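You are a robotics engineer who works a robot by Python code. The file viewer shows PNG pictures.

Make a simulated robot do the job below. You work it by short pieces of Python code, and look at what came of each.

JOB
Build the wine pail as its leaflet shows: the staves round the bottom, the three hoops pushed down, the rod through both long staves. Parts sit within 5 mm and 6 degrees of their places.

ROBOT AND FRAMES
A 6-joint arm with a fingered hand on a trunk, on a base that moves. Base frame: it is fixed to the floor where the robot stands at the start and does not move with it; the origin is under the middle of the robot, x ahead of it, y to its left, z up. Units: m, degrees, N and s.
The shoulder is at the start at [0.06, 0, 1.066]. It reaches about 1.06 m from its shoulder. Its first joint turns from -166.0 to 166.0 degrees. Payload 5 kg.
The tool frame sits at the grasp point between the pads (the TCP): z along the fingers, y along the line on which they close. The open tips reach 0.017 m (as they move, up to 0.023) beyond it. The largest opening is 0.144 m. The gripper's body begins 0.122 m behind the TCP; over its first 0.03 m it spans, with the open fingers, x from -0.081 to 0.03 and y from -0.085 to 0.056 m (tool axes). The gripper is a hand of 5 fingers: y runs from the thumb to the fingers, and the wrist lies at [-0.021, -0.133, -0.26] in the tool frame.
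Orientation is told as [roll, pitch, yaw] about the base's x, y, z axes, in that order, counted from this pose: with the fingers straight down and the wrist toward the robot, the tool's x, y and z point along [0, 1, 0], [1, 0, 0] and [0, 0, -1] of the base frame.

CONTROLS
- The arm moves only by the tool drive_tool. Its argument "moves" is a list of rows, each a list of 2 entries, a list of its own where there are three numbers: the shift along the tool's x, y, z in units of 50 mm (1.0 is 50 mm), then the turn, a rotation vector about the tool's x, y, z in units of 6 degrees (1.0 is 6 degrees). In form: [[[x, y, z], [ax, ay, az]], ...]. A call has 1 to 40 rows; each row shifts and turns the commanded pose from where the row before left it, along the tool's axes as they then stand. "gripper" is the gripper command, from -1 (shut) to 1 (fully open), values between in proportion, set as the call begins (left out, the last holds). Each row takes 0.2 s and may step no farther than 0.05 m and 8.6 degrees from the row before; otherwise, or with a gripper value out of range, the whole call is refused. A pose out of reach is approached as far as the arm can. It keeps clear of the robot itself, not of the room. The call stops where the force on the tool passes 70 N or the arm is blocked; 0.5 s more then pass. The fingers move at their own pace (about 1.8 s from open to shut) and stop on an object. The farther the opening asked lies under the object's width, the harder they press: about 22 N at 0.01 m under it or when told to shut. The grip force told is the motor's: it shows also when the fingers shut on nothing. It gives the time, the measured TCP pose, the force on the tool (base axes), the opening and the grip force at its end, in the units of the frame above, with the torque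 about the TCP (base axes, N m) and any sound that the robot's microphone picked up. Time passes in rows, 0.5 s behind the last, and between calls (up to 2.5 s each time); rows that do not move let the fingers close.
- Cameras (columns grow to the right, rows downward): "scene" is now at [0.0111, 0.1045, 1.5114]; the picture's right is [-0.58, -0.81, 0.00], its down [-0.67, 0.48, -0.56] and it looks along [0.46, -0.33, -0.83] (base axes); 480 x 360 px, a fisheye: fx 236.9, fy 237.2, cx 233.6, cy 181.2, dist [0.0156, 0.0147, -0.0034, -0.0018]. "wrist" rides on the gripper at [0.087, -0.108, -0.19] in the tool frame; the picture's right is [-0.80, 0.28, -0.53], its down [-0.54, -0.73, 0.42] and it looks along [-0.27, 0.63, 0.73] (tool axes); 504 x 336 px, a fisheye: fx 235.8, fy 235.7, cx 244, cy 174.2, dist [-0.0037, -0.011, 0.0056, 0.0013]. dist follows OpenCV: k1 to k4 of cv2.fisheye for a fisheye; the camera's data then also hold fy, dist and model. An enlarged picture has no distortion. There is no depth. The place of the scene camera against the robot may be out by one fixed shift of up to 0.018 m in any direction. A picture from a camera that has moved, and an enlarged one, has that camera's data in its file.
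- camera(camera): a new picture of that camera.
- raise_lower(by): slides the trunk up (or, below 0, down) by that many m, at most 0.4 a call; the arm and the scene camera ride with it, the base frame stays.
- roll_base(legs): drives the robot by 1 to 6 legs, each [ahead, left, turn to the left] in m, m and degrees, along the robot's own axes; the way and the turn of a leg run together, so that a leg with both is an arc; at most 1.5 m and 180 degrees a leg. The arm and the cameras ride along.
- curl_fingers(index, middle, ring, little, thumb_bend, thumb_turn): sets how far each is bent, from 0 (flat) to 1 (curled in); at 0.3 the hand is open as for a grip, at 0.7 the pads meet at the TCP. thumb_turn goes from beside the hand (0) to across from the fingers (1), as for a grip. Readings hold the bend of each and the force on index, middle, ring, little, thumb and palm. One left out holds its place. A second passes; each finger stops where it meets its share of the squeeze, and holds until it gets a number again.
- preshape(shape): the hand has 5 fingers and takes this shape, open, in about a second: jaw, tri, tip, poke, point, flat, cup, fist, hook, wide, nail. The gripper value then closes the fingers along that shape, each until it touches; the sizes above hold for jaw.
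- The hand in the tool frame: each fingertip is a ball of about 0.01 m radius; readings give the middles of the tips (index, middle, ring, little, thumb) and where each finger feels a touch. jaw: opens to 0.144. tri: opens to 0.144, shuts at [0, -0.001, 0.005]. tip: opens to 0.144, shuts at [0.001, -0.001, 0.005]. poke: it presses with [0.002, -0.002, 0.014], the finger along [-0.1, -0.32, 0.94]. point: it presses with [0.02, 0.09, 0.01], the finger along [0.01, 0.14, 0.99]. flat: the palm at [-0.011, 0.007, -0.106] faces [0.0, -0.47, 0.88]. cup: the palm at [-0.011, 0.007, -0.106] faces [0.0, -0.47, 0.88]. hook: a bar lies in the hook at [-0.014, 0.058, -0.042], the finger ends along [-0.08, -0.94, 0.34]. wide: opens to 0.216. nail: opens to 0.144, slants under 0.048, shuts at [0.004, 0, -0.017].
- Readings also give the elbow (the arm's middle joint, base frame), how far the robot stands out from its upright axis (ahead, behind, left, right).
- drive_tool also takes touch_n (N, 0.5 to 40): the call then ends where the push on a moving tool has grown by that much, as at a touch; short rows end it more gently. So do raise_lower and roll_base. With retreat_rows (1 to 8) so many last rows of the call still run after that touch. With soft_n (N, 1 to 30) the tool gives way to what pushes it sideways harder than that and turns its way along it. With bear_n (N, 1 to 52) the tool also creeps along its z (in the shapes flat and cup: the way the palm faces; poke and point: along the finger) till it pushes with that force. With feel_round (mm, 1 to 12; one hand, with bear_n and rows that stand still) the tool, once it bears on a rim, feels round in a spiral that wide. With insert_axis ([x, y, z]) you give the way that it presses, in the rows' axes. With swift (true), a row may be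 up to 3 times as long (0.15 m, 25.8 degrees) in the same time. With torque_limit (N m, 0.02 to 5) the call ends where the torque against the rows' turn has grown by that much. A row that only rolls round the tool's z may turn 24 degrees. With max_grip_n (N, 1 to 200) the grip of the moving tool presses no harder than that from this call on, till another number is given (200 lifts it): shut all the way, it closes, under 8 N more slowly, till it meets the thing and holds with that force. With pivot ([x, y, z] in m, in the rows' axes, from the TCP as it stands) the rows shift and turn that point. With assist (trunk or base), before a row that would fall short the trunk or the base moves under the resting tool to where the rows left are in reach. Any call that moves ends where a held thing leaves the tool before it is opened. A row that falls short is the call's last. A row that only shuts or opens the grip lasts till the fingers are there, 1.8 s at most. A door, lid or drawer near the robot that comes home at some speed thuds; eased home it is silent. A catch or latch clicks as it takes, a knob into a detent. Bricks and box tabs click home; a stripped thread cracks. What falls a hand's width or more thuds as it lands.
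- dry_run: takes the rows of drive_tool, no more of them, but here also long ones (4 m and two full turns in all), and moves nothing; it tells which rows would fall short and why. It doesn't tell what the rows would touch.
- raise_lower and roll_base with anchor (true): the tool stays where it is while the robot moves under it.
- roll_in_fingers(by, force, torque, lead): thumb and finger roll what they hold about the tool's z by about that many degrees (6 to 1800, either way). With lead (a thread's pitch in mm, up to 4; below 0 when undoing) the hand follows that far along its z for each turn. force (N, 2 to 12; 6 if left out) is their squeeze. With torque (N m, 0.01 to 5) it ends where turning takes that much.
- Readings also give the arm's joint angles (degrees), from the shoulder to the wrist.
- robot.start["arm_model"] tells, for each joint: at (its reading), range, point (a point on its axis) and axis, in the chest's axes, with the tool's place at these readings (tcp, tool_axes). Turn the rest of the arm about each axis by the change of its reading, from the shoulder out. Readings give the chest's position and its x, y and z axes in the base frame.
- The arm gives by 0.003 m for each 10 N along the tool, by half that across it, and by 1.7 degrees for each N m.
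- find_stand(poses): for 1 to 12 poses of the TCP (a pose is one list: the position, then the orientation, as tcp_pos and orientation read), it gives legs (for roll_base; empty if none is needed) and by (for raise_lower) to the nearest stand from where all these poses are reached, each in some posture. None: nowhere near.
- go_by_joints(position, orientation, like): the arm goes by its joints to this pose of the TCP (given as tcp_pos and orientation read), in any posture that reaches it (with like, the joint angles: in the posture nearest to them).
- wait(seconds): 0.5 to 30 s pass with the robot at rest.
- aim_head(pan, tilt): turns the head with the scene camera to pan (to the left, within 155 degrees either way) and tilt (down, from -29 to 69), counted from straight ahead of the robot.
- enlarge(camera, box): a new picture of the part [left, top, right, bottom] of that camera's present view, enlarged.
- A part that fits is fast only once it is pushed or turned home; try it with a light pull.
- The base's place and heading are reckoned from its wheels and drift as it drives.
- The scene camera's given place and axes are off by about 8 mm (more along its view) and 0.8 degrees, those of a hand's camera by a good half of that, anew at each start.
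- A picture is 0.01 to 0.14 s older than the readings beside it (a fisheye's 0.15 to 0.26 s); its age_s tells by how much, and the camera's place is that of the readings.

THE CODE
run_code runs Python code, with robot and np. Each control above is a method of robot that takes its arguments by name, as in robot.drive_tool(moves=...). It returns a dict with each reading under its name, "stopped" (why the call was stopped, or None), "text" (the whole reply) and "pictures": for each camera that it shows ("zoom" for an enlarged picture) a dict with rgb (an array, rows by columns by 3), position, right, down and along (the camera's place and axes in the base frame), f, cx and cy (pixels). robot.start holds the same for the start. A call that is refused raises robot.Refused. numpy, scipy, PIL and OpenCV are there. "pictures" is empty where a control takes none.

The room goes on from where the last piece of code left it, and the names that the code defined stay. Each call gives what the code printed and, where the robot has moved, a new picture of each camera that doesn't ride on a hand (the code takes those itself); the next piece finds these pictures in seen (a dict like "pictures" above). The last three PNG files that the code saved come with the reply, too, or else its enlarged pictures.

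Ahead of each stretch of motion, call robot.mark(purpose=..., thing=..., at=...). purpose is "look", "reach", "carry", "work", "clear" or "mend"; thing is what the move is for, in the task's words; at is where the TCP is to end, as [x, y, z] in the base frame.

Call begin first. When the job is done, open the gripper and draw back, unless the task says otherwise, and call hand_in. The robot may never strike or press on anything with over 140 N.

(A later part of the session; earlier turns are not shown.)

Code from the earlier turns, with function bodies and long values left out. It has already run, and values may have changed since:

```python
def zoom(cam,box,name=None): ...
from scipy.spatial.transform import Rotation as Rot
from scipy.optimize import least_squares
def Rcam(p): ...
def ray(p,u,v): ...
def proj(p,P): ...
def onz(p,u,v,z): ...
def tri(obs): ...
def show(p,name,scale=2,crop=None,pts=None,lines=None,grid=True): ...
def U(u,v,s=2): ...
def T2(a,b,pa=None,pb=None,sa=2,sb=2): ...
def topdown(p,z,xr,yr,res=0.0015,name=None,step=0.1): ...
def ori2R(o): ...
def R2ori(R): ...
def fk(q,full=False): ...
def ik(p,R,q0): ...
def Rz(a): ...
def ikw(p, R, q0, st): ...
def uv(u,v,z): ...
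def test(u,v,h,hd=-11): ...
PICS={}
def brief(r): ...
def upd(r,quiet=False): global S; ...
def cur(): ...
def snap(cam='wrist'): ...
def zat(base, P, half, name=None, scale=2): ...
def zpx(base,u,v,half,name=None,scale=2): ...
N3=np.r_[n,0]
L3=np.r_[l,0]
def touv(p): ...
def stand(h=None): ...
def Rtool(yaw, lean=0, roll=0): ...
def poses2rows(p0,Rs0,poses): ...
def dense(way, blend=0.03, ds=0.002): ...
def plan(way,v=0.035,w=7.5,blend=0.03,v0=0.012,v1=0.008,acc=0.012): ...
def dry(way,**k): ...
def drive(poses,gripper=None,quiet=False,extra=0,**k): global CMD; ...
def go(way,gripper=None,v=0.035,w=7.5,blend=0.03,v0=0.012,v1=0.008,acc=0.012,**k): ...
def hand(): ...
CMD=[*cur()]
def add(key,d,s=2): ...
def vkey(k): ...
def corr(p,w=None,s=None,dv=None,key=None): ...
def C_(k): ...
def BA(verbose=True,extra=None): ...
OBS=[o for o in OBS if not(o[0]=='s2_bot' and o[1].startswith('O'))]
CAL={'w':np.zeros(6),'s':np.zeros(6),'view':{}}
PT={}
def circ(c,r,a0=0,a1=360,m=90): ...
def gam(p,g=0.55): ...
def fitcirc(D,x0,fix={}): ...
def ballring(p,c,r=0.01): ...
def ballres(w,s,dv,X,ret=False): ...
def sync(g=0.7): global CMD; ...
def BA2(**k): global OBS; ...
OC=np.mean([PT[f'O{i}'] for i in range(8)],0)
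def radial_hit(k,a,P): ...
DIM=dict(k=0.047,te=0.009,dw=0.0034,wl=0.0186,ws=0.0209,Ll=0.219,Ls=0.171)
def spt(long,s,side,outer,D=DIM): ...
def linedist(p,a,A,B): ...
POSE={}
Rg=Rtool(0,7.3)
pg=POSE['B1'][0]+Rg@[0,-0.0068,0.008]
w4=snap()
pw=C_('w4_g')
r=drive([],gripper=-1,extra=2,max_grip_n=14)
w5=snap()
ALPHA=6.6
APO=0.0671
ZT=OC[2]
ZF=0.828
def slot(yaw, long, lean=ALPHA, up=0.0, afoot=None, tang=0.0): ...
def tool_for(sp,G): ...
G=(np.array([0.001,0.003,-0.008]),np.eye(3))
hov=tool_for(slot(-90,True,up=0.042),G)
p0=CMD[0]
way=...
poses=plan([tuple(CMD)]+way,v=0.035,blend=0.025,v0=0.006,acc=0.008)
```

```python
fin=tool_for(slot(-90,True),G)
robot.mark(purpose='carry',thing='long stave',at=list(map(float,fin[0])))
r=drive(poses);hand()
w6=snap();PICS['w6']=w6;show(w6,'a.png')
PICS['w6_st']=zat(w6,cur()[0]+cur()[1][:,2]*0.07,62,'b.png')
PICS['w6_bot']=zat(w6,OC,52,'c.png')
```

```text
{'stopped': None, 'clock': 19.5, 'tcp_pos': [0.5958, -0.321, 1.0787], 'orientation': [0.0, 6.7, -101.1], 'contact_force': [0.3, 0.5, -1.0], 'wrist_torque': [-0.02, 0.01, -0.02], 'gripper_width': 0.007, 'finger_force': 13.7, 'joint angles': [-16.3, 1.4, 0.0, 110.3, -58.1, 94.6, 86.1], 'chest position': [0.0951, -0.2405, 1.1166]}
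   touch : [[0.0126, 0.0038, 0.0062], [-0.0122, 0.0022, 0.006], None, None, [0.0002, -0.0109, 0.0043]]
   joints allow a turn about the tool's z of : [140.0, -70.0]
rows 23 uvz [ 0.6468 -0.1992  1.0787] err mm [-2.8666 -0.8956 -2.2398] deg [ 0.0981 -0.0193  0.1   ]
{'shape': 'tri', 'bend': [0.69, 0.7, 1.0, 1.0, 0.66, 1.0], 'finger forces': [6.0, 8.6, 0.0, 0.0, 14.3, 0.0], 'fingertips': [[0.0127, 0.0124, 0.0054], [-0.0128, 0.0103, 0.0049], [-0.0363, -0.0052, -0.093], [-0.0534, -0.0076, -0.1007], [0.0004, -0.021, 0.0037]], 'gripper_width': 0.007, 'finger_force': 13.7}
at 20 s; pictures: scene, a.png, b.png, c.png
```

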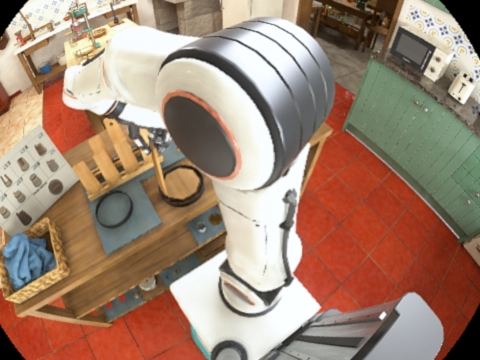

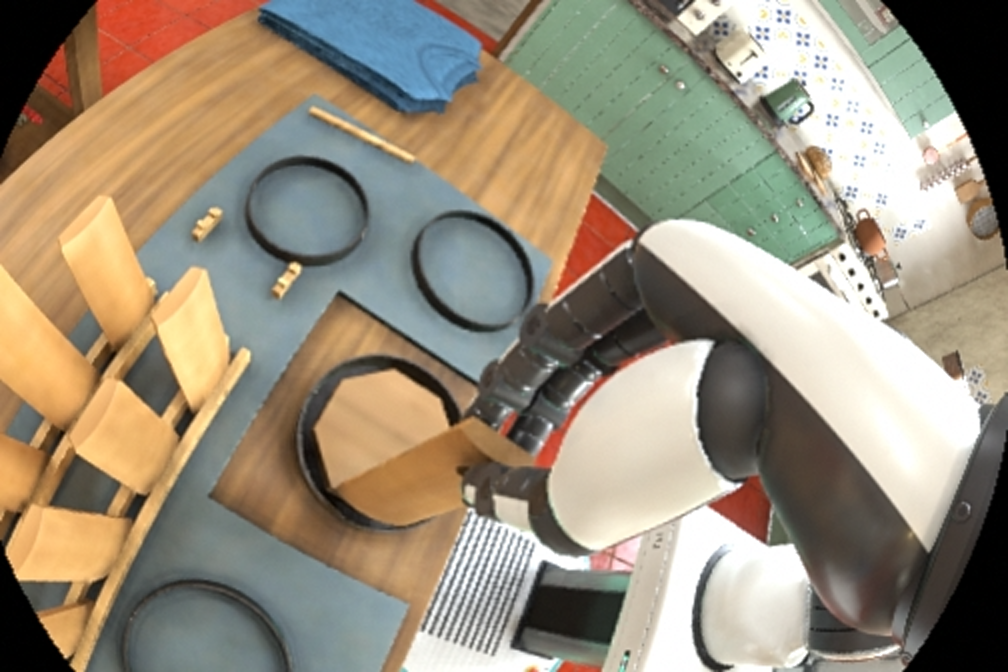

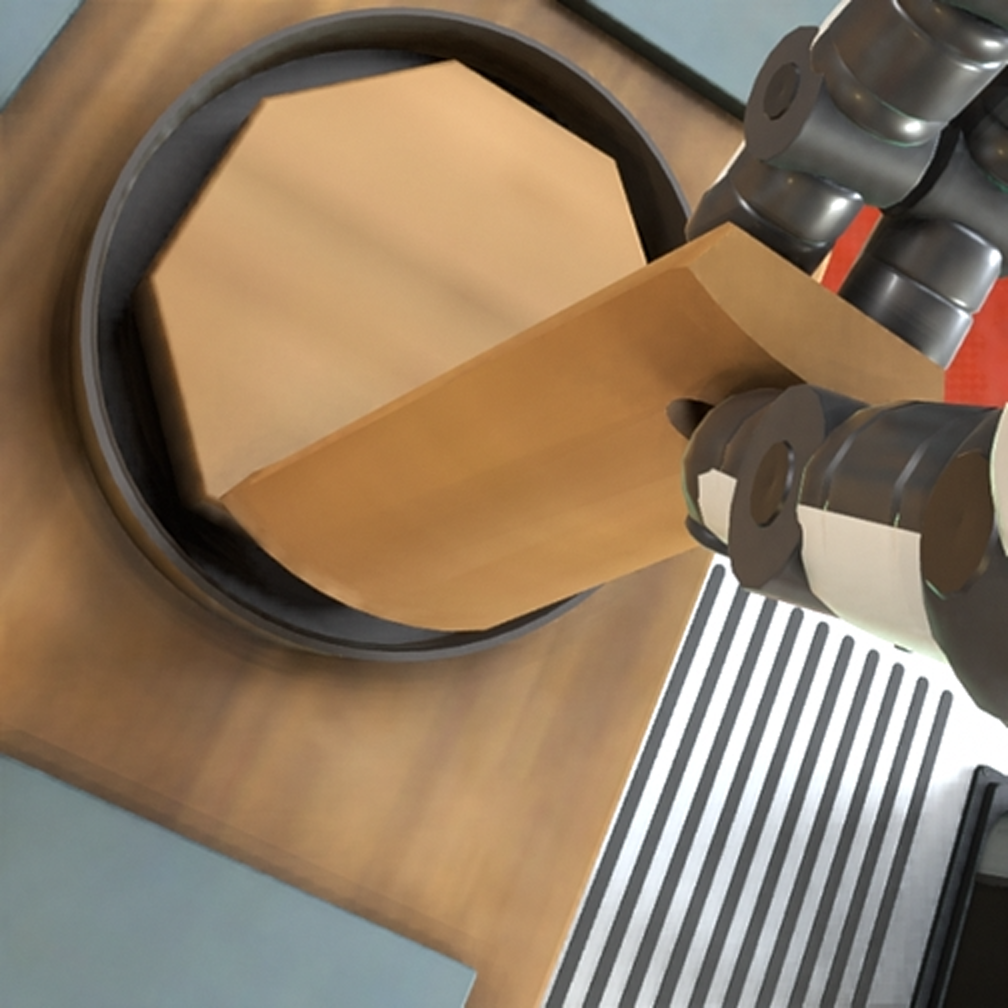

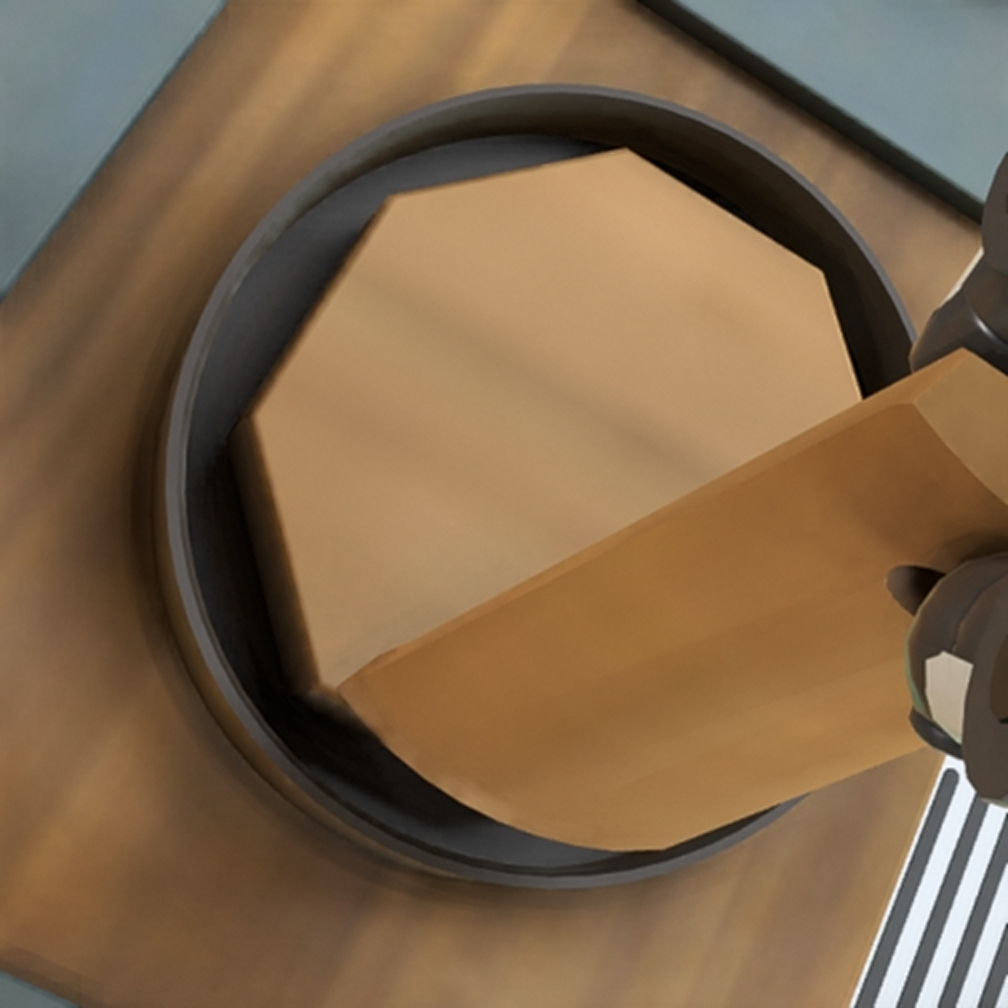

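```python
s6=snap('scene');PICS['s6']=s6
PICS['s6_st']=zpx(s6,172,170,42,'a.png')
PICS['w6_rack']=zpx(w6,70,190,70,'b.png')
PICS['w6_right']=zpx(w6,175,105,62,'c.png')
PICS['w6_h2']=zpx(w6,236,135,42)
PICS['w6_rod']=zpx(w6,181,68,36)
PICS['w6_foot']=zpx(w6,190,248,30)
PICS['w6_h1']=zpx(w6,105,300,45)
```

```text
at 20 s; pictures: a.png, b.png, c.png
```

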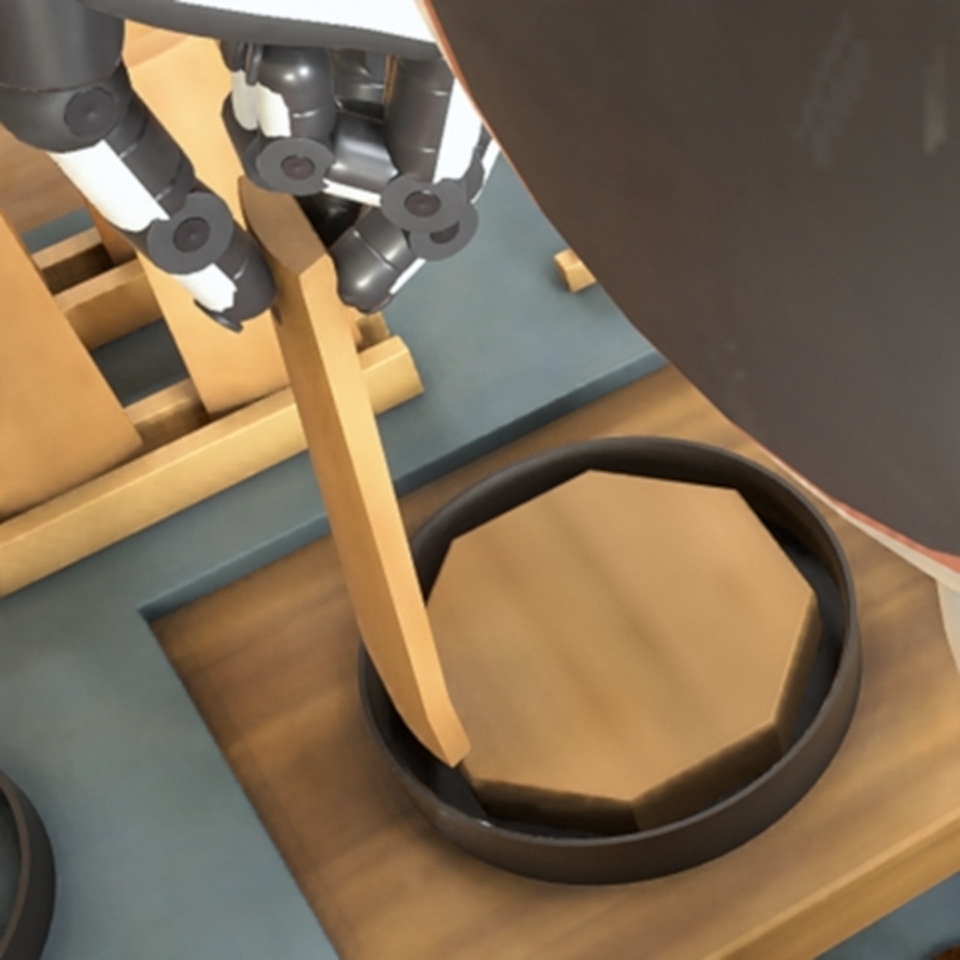

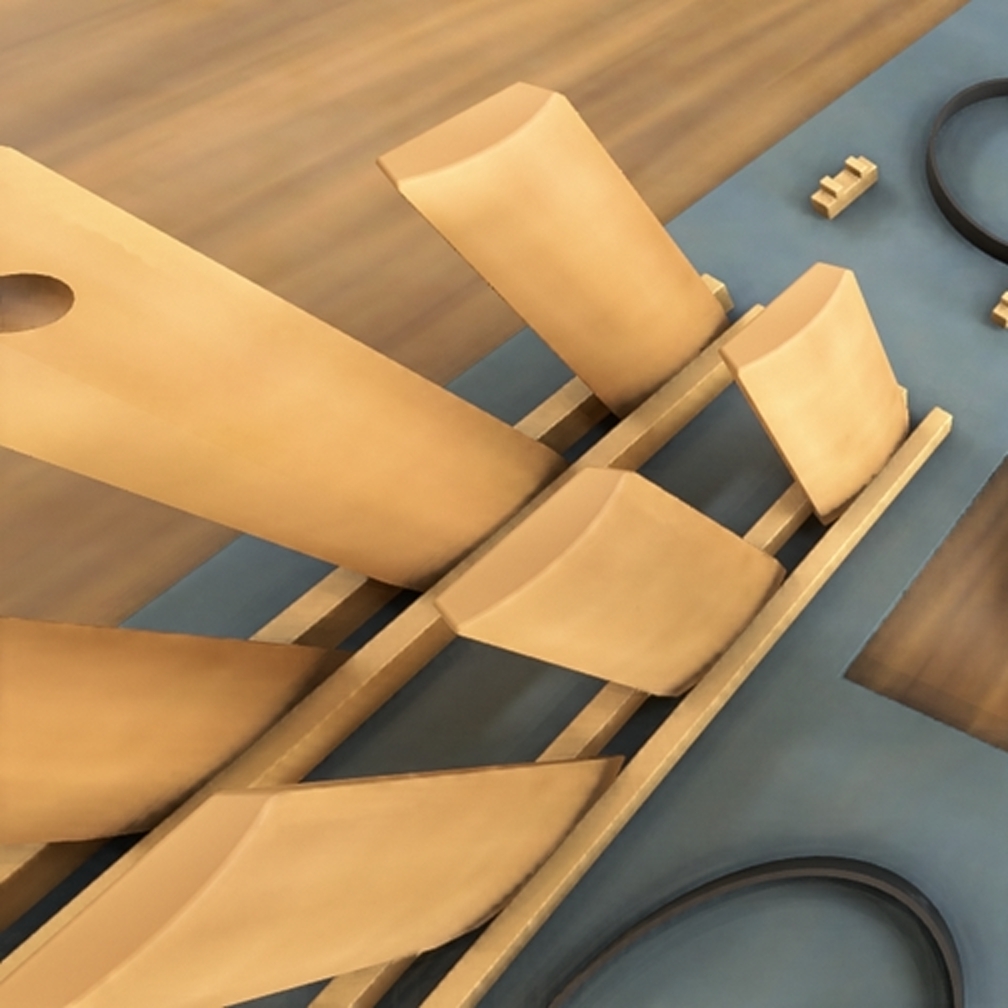

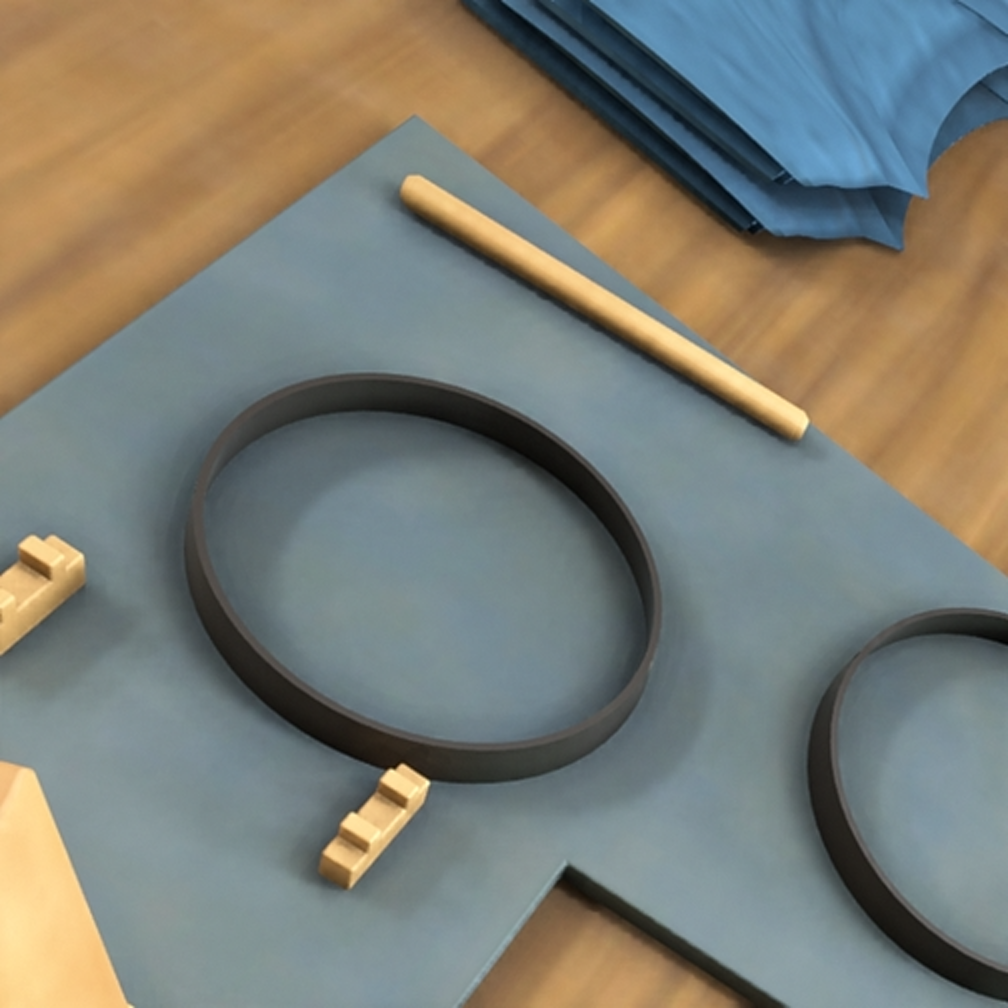

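```python
add('w6_bot',dict(O0=(320,683),O1=(253,414),O2=(386,198),O3=(626,148),O4=(822,270)))
add('s6_st',dict(O1=(452,540),O2=(589,470),O3=(738,490),O4=(815,598),O5=(773,722),O6=(632,800),O7=(472,779),N1=(139,608)))
add('w6_rack',dict(B4l=(377,160),B4L=(399,187),B4r=(521,82),B4R=(560,94),F4l=(720,350),F4L=(738,367),F4r=(819,263),F4R=(851,269),F3l=(436,600),F3L=(455,632),F3r=(587,467),F3R=(634,472),F2r=(216,795),F2R=(272,794),N1=(842,678)))
add('w6_right',dict(N2=(568,862)))
import inspect
def BA(verbose=True,extra=None,plist=None):
    names=sorted({o[1] for o in OBS});views=sorted({vkey(o[0]) for o in OBS})
    for nme in names:
        if nme not in PT: PT[nme]=tri([(C_(k),u,v) for k,m,u,v in OBS if m==nme])[0]
    keys=sorted({o[0] for o in OBS})
    grp={k:[o for o in OBS if o[0]==k] for k in keys}
    x0=np.r_[CAL['w'],CAL['s'],np.concatenate([CAL['view'].get(v,np.zeros(6)) for v in views]),np.concatenate([PT[m] for m in names])]
    nv=len(views)
    def f(x,ret=False):
        w,s=x[:6],x[6:12];dv={v:x[12+6*i:18+6*i] for i,v in enumerate(views)}
        X=dict(zip(names,x[12+6*nv:].reshape(-1,3)));res=[];rr={}
        for k in keys:
            q=corr(PICS[k],w,s,dv[vkey(k)]);g=grp[k]
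            Pw=np.array([X[o[1]] for o in g])
            e=(proj(q,Pw)-np.array([o[2:] for o in g]));rr[k]=(g,e)
            res.append((e/np.maximum(0.7,q['f']*0.0005)).ravel())
        res+=[w[:3]/0.005,w[3:]/np.radians(0.45),s[:3]/0.012,s[3:]/np.radians(0.8)]
        for v in views:
            sg=np.r_[[0.0012]*3,[np.radians(0.12)]*3]
            if v in('w0','s0'): sg=np.r_[0.006,0.006,0.001,np.radians([0.12,0.12,0.5])]
            res.append(dv[v]/sg)
        if extra: res.append(extra(w,s,dv,X))
        return rr if ret else np.concatenate(res)
    sol=least_squares(f,x0,loss='soft_l1',f_scale=2,x_scale=0.001,max_nfev=25)
    x=sol.x;CAL['w'],CAL['s']=x[:6],x[6:12]
    for i,v in enumerate(views):CAL['view'][v]=x[12+6*i:18+6*i]
    PT.update(dict(zip(names,x[12+6*nv:].reshape(-1,3))))
    sd=np.sqrt(np.abs(np.diag(np.linalg.pinv(sol.jac.T@sol.jac))))
    if verbose:
        F=lambda a:np.r_[a[:3]*1000,np.degrees(a[3:])].round(2)
        print('w',F(CAL['w']),'sd',F(sd[:6]));print('s',F(CAL['s']),'sd',F(sd[6:12]))
        for v in views:print(v,F(CAL['view'][v]))
        for k,(g,e) in f(x,True).items():
            b=[(o[1],ee.round(1)) for o,ee in zip(g,e) if np.abs(ee).max()>2.2]
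            if b:print(k,'rms %.2f'%np.sqrt((e**2).mean()),b)
        for i,m in enumerate(names):
            if plist is None or m[0] in plist:print(m,touv(PT[m]),(sd[12+6*nv+3*i:][:3]*1000).round(1))
BA2()
OC=np.mean([PT[f'O{i}'] for i in range(8)],0);print('OC',touv(OC),np.mean([np.linalg.norm(PT[f'O{i}']-OC) for i in range(8)]))
print([round((np.degrees(np.arctan2(*(touv(PT[f'O{i}'])-touv(OC))[1::-1]))-22.5+22.5)%45-22.5,2) for i in range(8)])
```

```text
w [ 4.76  1.65  7.63 -0.25 -0.38  0.22] sd [0.68 0.82 0.97 0.12 0.12 0.12]
s [-9.61 -4.63  1.95  0.43 -0.2  -0.23] sd [2.15 2.47 2.25 0.17 0.17 0.14]
s0 [ 1.01  2.51 -0.18  0.06 -0.02 -0.07]
s1 [-0.41 -0.08  0.01 -0.01  0.   -0.05]
s2 [ 0.05 -0.1   0.36  0.    0.02  0.01]
s6 [ 0.22  0.04 -0.08 -0.06  0.01  0.06]
w0 [ 1.65  3.23  0.89  0.01 -0.03 -0.04]
w1 [ 0.86 -0.49 -0.02  0.06  0.03 -0.09]
w2 [ 1.71  0.22  0.56 -0.03  0.05  0.01]
w3 [ 0.56  1.53  0.32 -0.04 -0.01  0.05]
w4 [-0.54 -1.18  1.73 -0.01  0.01  0.02]
w6 [-0.44 -0.66 -1.26 -0.1   0.01 -0.04]
s2_rack rms 0.73 [('F4L', array([-0.1,  2.2]))]
s6_st rms 0.87 [('O4', array([-0.4, -2.7]))]
w2_B1 rms 0.99 [('B1L', array([ 2.7, -0.4]))]
w2_B3 rms 0.90 [('F3L', array([ 2.8, -1.9])), ('B4L', array([ 2.5, -1. ]))]
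w3_B3 rms 1.05 [('F3L', array([-3.6,  0.9]))]
w6_rack rms 0.69 [('F4L', array([-0. ,  2.8]))]
B1L [0.9435 0.0814 1.0486] [1.  1.  1.3]
B1R [0.9431 0.0376 1.0485] [1.  1.  1.2]
B1l [0.9521 0.0783 1.0483] [1.1 1.  1.3]
B1r [0.952  0.0408 1.0479] [1.  1.  1.2]
B2L [ 0.9316 -0.0044  1.0016] [3.1 1.1 2.5]
B2l [ 0.9399 -0.0096  1.0034] [2.5 1.1 2.1]
B2r [ 0.9468 -0.0475  0.998 ] [3.  1.  2.4]
B3L [ 0.9389 -0.0933  1.0485] [3.4 0.9 2.4]
B3R [ 0.9411 -0.1385  1.0485] [0.9 0.9 1.1]
B3l [ 0.9482 -0.0984  1.0499] [3.4 0.9 2.4]
B3r [ 0.9504 -0.1343  1.0484] [0.9 0.9 1.1]
B4L [ 0.9332 -0.1789  1.    ] [0.9 0.9 1.2]
B4R [ 0.9327 -0.2275  1.0008] [1.1 0.9 1.4]
B4l [ 0.9428 -0.1831  0.9994] [1.  0.9 1.2]
B4r [ 0.9412 -0.2243  1.0007] [1.2 0.9 1.4]
F1L [0.8414 0.0842 1.0005] [0.9 1.  1.3]
F1R [0.8403 0.0358 1.002 ] [0.9 0.9 1.2]
F1l [0.8499 0.0815 1.    ] [0.9 1.  1.3]
F1r [0.85   0.0393 0.9994] [0.9 0.9 1.2]
F2L [ 0.8408 -0.0036  1.0007] [0.9 0.9 1.2]
F2R [ 0.8402 -0.0517  1.0018] [0.8 0.8 1.2]
F2l [ 0.8497 -0.007   1.0001] [0.9 0.9 1.2]
F2r [ 0.8491 -0.0486  0.9995] [0.8 0.8 1.2]
F3L [ 0.8402 -0.0905  1.    ] [0.8 0.8 1.1]
F3R [ 0.8375 -0.1395  1.0039] [0.9 0.8 1.2]
F3l [ 0.849  -0.0946  0.9997] [0.8 0.8 1.2]
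F3r [ 0.8483 -0.1363  0.9998] [0.9 0.8 1.2]
F4L [ 0.8393 -0.1783  0.9999] [0.9 0.8 1.1]
F4R [ 0.8372 -0.2258  1.0042] [0.9 0.9 1.3]
F4l [ 0.8478 -0.1822  1.0003] [0.9 0.8 1.3]
F4r [ 0.8475 -0.2239  0.9989] [1.  0.9 1.5]
N1 [ 0.7728 -0.1151  0.8312] [0.9 0.9 1.4]
N2 [ 0.7716 -0.3653  0.8303] [1.  1.  1.6]
O0 [ 0.6801 -0.1797  0.8502] [0.8 0.8 1.3]
O1 [ 0.7191 -0.2192  0.8505] [0.8 0.8 1.3]
O2 [ 0.7199 -0.2743  0.8487] [0.9 0.8 1.3]
O3 [ 0.6798 -0.3138  0.8493] [0.9 0.9 1.4]
O4 [ 0.6242 -0.3133  0.8487] [0.9 0.9 1.4]
O5 [ 0.5848 -0.2735  0.8502] [0.9 0.9 1.4]
O6 [ 0.585  -0.2182  0.8498] [0.9 0.9 1.4]
O7 [ 0.6242 -0.1793  0.8499] [0.9 0.9 1.4]
h1 [0.9349 0.0598 1.0242] [1.  1.  1.3]
h3 [ 0.9336 -0.1156  1.0239] [0.9 0.9 1.2]
OC [ 0.6521 -0.2464  0.8496] 0.07264784844760865
[np.float64(-0.28), np.float64(-0.42), np.float64(0.1), np.float64(-0.19), np.float64(-0.22), np.float64(-0.61), np.float64(-0.31), np.float64(0.11)]
at 20 s; pictures: none, as the robot has not moved
```

```python
ZT=OC[2];ZF=ZT-0.0233
DIM=dict(k=0.048,T=0.0135,wl=0.0186,ws=0.0209,Ll=0.220,Ls=0.171,al=6.7)
TN=np.tan(np.radians(22.5))
def sec(long,s,ph,outer,D=None):
    # ph -1..1 across the stave; stave frame: x left, y inward, z down along the inner face; ends cut level at lean al
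    D=D or DIM;w=(D['wl'] if long else D['ws'])+D['k']*s
    if not outer:return np.array([ph*w,0,s])
    a=w/TN;Rr=a+D['T'];th=np.radians(22.5)*ph
    y=a-Rr*np.cos(th)
    return np.array([Rr*np.sin(th),y,s+y*np.tan(np.radians(D['al']))])
def slines(long,sp,D=None):
    D=D or DIM;L=D['Ll'] if long else D['Ls'];ph=np.linspace(-1,1,9)
    out=[]
    for s in (0,L):
        out.append([sec(long,s,1,0,D),sec(long,s,-1,0,D)]+[sec(long,s,x,1,D) for x in ph]+[sec(long,s,1,0,D)])
    for sd_ in (1,-1):
        for o in (0,1):out.append([sec(long,s,sd_,o,D) for s in np.linspace(0,L,4)])
    return [sp[0]+np.array(x)@sp[1].T for x in out]
def polydist(q,a):
    d=q[1:]-q[:-1];t=np.clip(((a-q[:-1])*d).sum(1)/(d*d).sum(1),-0.3,1.3);t[1:]=np.maximum(t[1:],0);t[:-1]=np.minimum(t[:-1],1)
    c=q[:-1]+t[:,None]*d;i=np.argmin(np.linalg.norm(c-a,axis=1))
    return (d[i,0]*(a-c[i])[1]-d[i,1]*(a-c[i])[0])/np.linalg.norm(d[i])
def fitstave(long,sp0,obs,free=(),prior=(0.004,3.0)):
    # obs: (key, feature, pts); features: 'tl','tr','tL','tR','fl','fr','fL','fR' corners; 'el','er','eL','eR' long edges; 'ta','fa' outer arcs; 'ti','fi' inner ends
    cams={k:C_(k) for k,_,_ in obs}
    def unpack(x):
        D=dict(DIM);D.update({nme:x[6+i] for i,nme in enumerate(free)})
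        return (sp0[0]+x[:3],sp0[1]@Rot.from_rotvec(x[3:6]).as_matrix()),D
    def f(x,ret=False):
        sp,D=unpack(x);L=D['Ll'] if long else D['Ls'];r=[];lab=[]
        W=lambda pts:sp[0]+np.array(pts)@sp[1].T
        for k,ft,pts in obs:
            p=cams[k];sd_=1 if ft[1] in 'lL' else -1;o=ft[1] in 'LR';s=0 if ft[0]=='t' else L
            if ft[0]=='e':
                q=proj(p,W([sec(long,s_,sd_,o,D) for s_ in (0,L)]));e=[polydist(q,np.array(U(*a))) for a in pts]
            elif ft[1]=='a':
                q=proj(p,W([sec(long,s,x_,1,D) for x_ in np.linspace(-1,1,13)]));e=[polydist(q,np.array(U(*a))) for a in pts]
            elif ft[1]=='i':
                q=proj(p,W([sec(long,s,x_,0,D) for x_ in (-1,1)]));e=[polydist(q,np.array(U(*a))) for a in pts]
            else: e=list(proj(p,W([sec(long,s,sd_,o,D)]))[0]-U(*pts))
            r+=e;lab.append((k,ft,np.round(e,1)))
        if ret:return lab
        return np.r_[r,x[:3]/prior[0],np.degrees(x[3:6])/prior[1]]
    s=least_squares(f,np.r_[np.zeros(6),[DIM[m] for m in free]],x_scale=0.001,loss='soft_l1',f_scale=1.5)
    sp,D=unpack(s.x)
    return sp,D,f(s.x,True)
def vtool(key):
    p=PICS[key];dv=CAL['view'].get(vkey(key),np.zeros(6))
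    return p['tcp']+dv[:3],Rot.from_rotvec(dv[3:]).as_matrix()@p['Rt']
def report(sp,yaw,long):
    Rh=Rtool(yaw);L=DIM['Ll'] if long else DIM['Ls'];ft=sp[0]+sp[1][:,2]*L;d=Rh.T@(ft-np.r_[OC[:2],ZF]);dt=Rh.T@(sp[0]-np.r_[OC[:2],ZF])
    e=np.degrees(Rot.from_matrix(Rh.T@sp[1]).as_rotvec())
    print('foot: tang %.1f a %.1f up %.1f | top: tang %.1f a %.1f up %.1f | lean %.1f roll %.1f twist %.1f'%(d[0]*1e3,-d[1]*1e3,-d[2]*1e3,dt[0]*1e3,-dt[1]*1e3,-dt[2]*1e3,*e))
tp=vtool('w6');sp0=(tp[0]+tp[1]@G[0],tp[1]@G[1])
obs=[('w6_st','tl',(729,223)),('w6_st','tL',(690,267)),('w6_st','tr',(943,372)),('w6_st','ta',[(718,313),(760,352)]),('w6_st','el',[(500,344),(330,434),(640,270)]),
('w6_st','fa',[(260,547),(330,597),(400,623),(450,631)]),('w6_st','eR',[(600,585),(690,551),(520,616)]),
('w6_bot','el',[(600,537),(420,632),(860,401)]),('w6_bot','fa',[(400,752),(470,805),(560,840),(640,851)]),
('s6_st','tR',(299,275)),('s6_st','tr',(328,252)),('s6_st','fR',(452,767)),('s6_st','er',[(395,498),(440,655)]),('s6_st','eR',[(362,500),(415,680)]),('s6_st','fa',[(400,717),(425,748)])]
sp,D,lab=fitstave(True,sp0,obs,free=('k','Ll','T','wl'))
print(D);[print(x) for x in lab];DIM.update(D);report(sp,-90,True)
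print('G',tp[1].T@(sp[0]-tp[0]),np.degrees(Rot.from_matrix(tp[1].T@sp[1]).as_rotvec()))
def blines():
    return [circ(np.r_[OC[:2],ZT-0.001],0.0848),np.array([OC+0.0726*(np.cos(a)*N3+np.sin(a)*L3) for a in np.radians(22.3+45*np.arange(9))])]
show(C_('w6_st'),'a.png',lines=slines(True,sp)+blines());show(C_('s6_st'),'b.png',lines=slines(True,sp)+blines());show(gam(PICS['w6_foot'],0.7),'c.png')
```

```text
{'k': np.float64(0.05175168918436516), 'T': np.float64(0.014640489869355594), 'wl': np.float64(0.01890470102108795), 'ws': 0.0209, 'Ll': np.float64(0.21240325523527032), 'Ls': 0.171, 'al': 6.7}
('w6_st', 'tl', array([-0.1,  0.8]))
('w6_st', 'tL', array([-5.3, -0.2]))
('w6_st', 'tr', array([ 1. , -0.4]))
('w6_st', 'ta', array([-0.6, -0.4]))
('w6_st', 'el', array([-0.5, -1.4,  0.2]))
('w6_st', 'fa', array([-1.7, -1. ,  0.8,  2.2]))
('w6_st', 'eR', array([-0.7, -0.9, -0.9]))
('w6_bot', 'el', array([ 0.8, -0. ,  1.4]))
('w6_bot', 'fa', array([1.1, 0.1, 1.8, 4. ]))
('s6_st', 'tR', array([-2.3, -0.2]))
('s6_st', 'tr', array([-0.5,  1.6]))
('s6_st', 'fR', array([-0.7, -0.7]))
('s6_st', 'er', array([1.1, 1.4]))
('s6_st', 'eR', array([2., 4.]))
('s6_st', 'fa', array([-0.8, -1.4]))
foot: tang -4.5 a 63.1 up 48.4 | top: tang -1.2 a 44.4 up 259.9 | lean 5.0 roll -1.0 twist 3.2
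G [ 0.0044  0.0011 -0.009 ] [-1.5617 -0.8545  3.2711]
at 20 s; pictures: a.png, b.png, c.png
```

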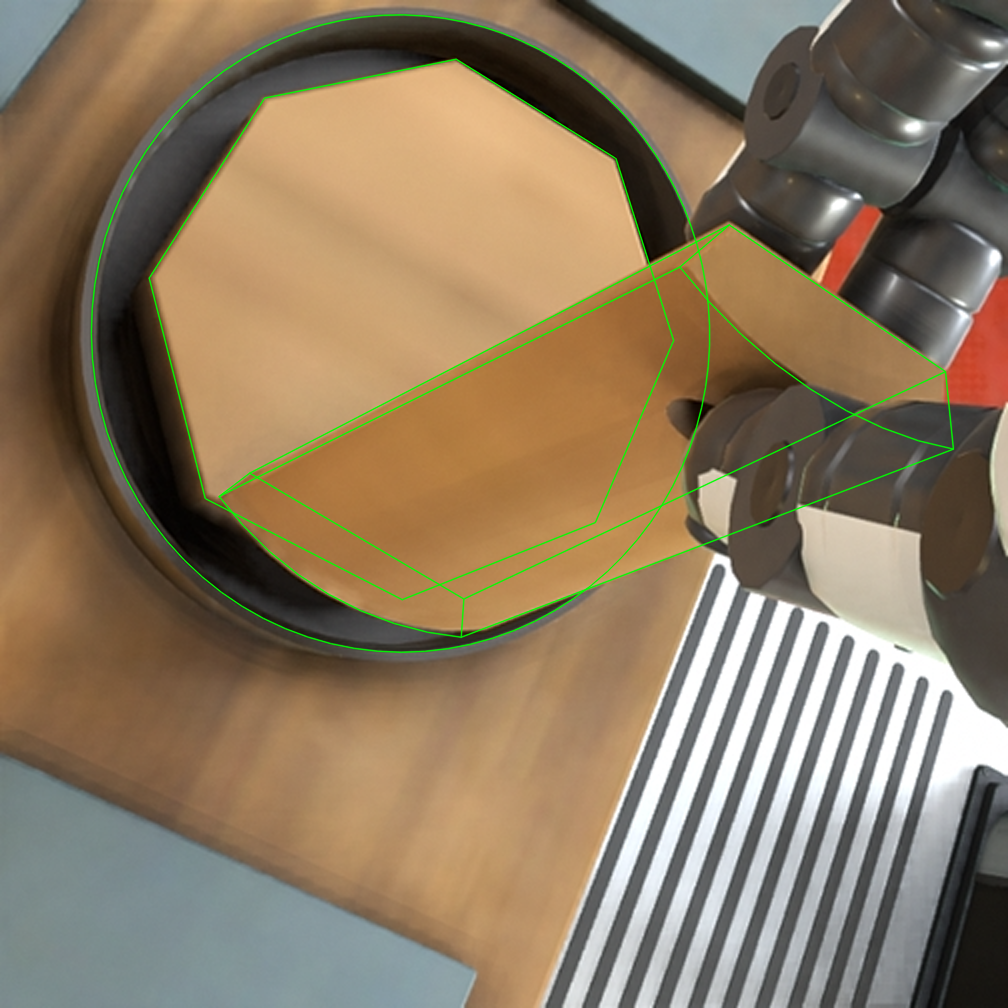

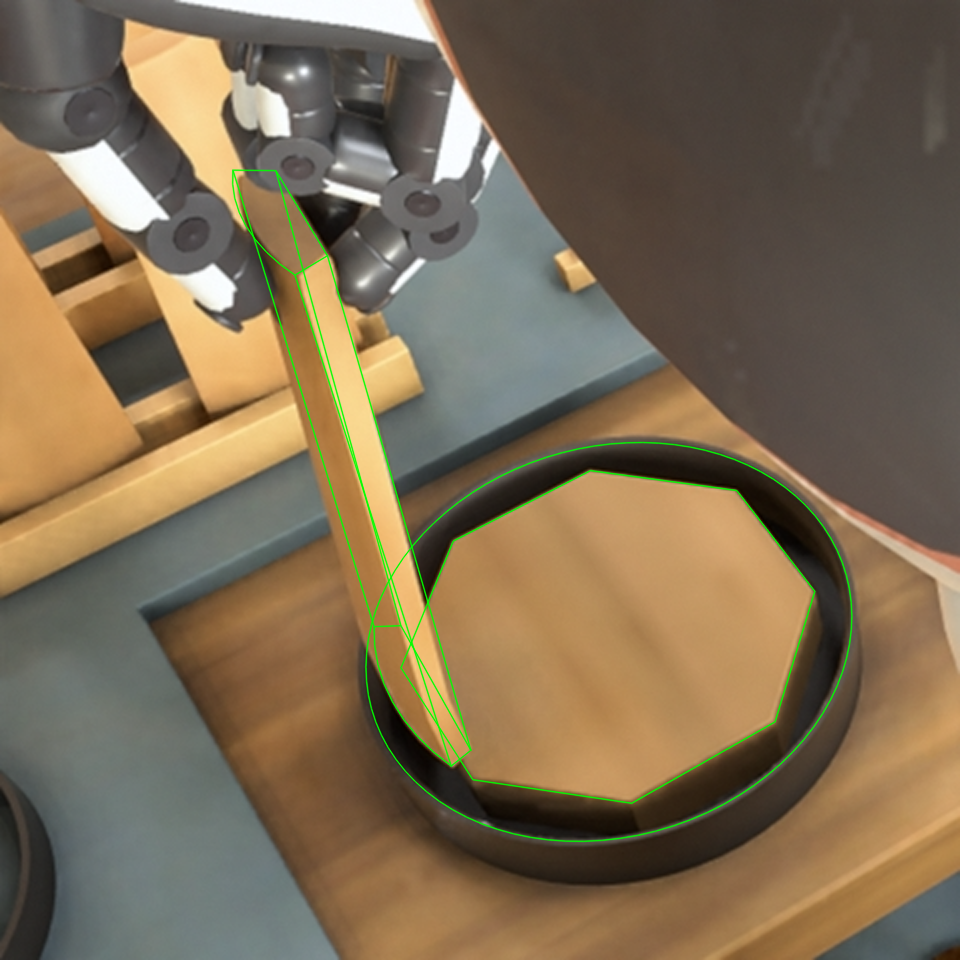

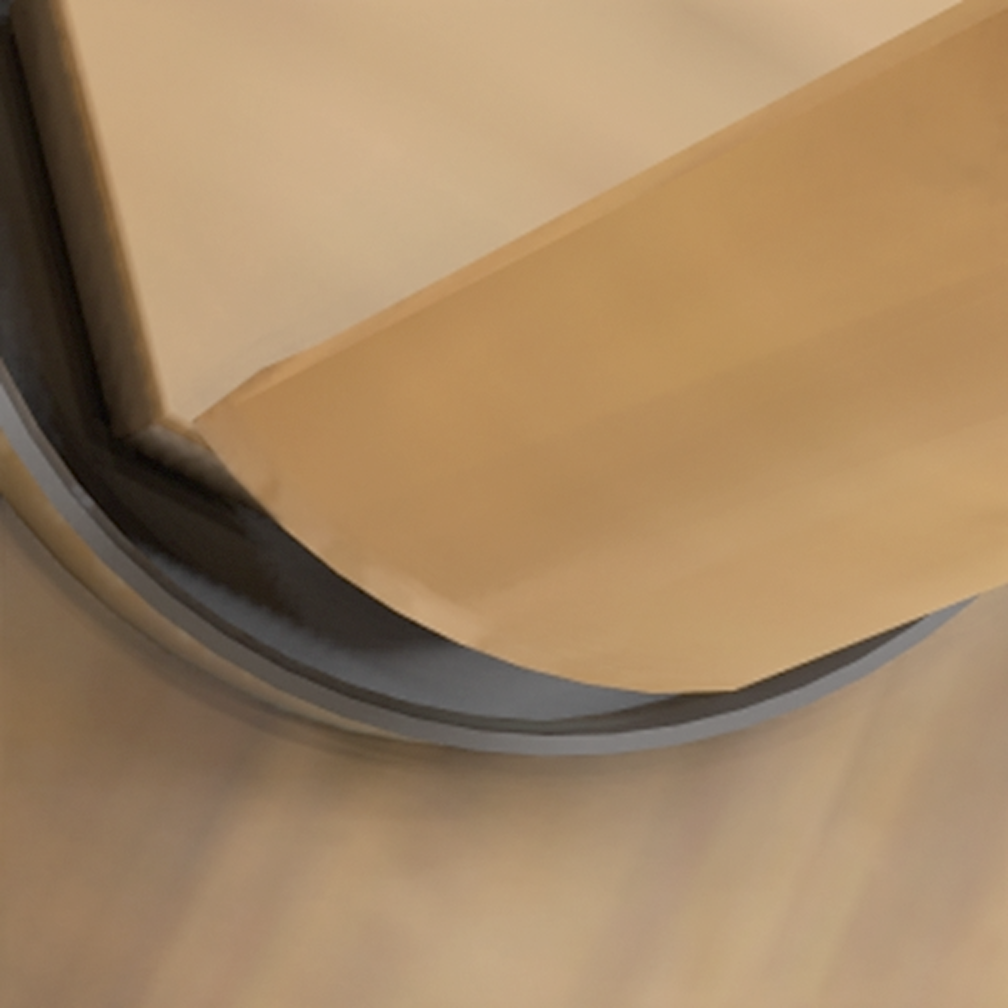

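```python
PICS['s6_foot']=zpx(s6,166,189,12,'a.png')
PICS['s6_top']=zpx(s6,156,149,12,'b.png')
PICS['w6_top']=zpx(w6,245,225,25,'c.png')
```

```text
at 20 s; pictures: a.png, b.png, c.png
```

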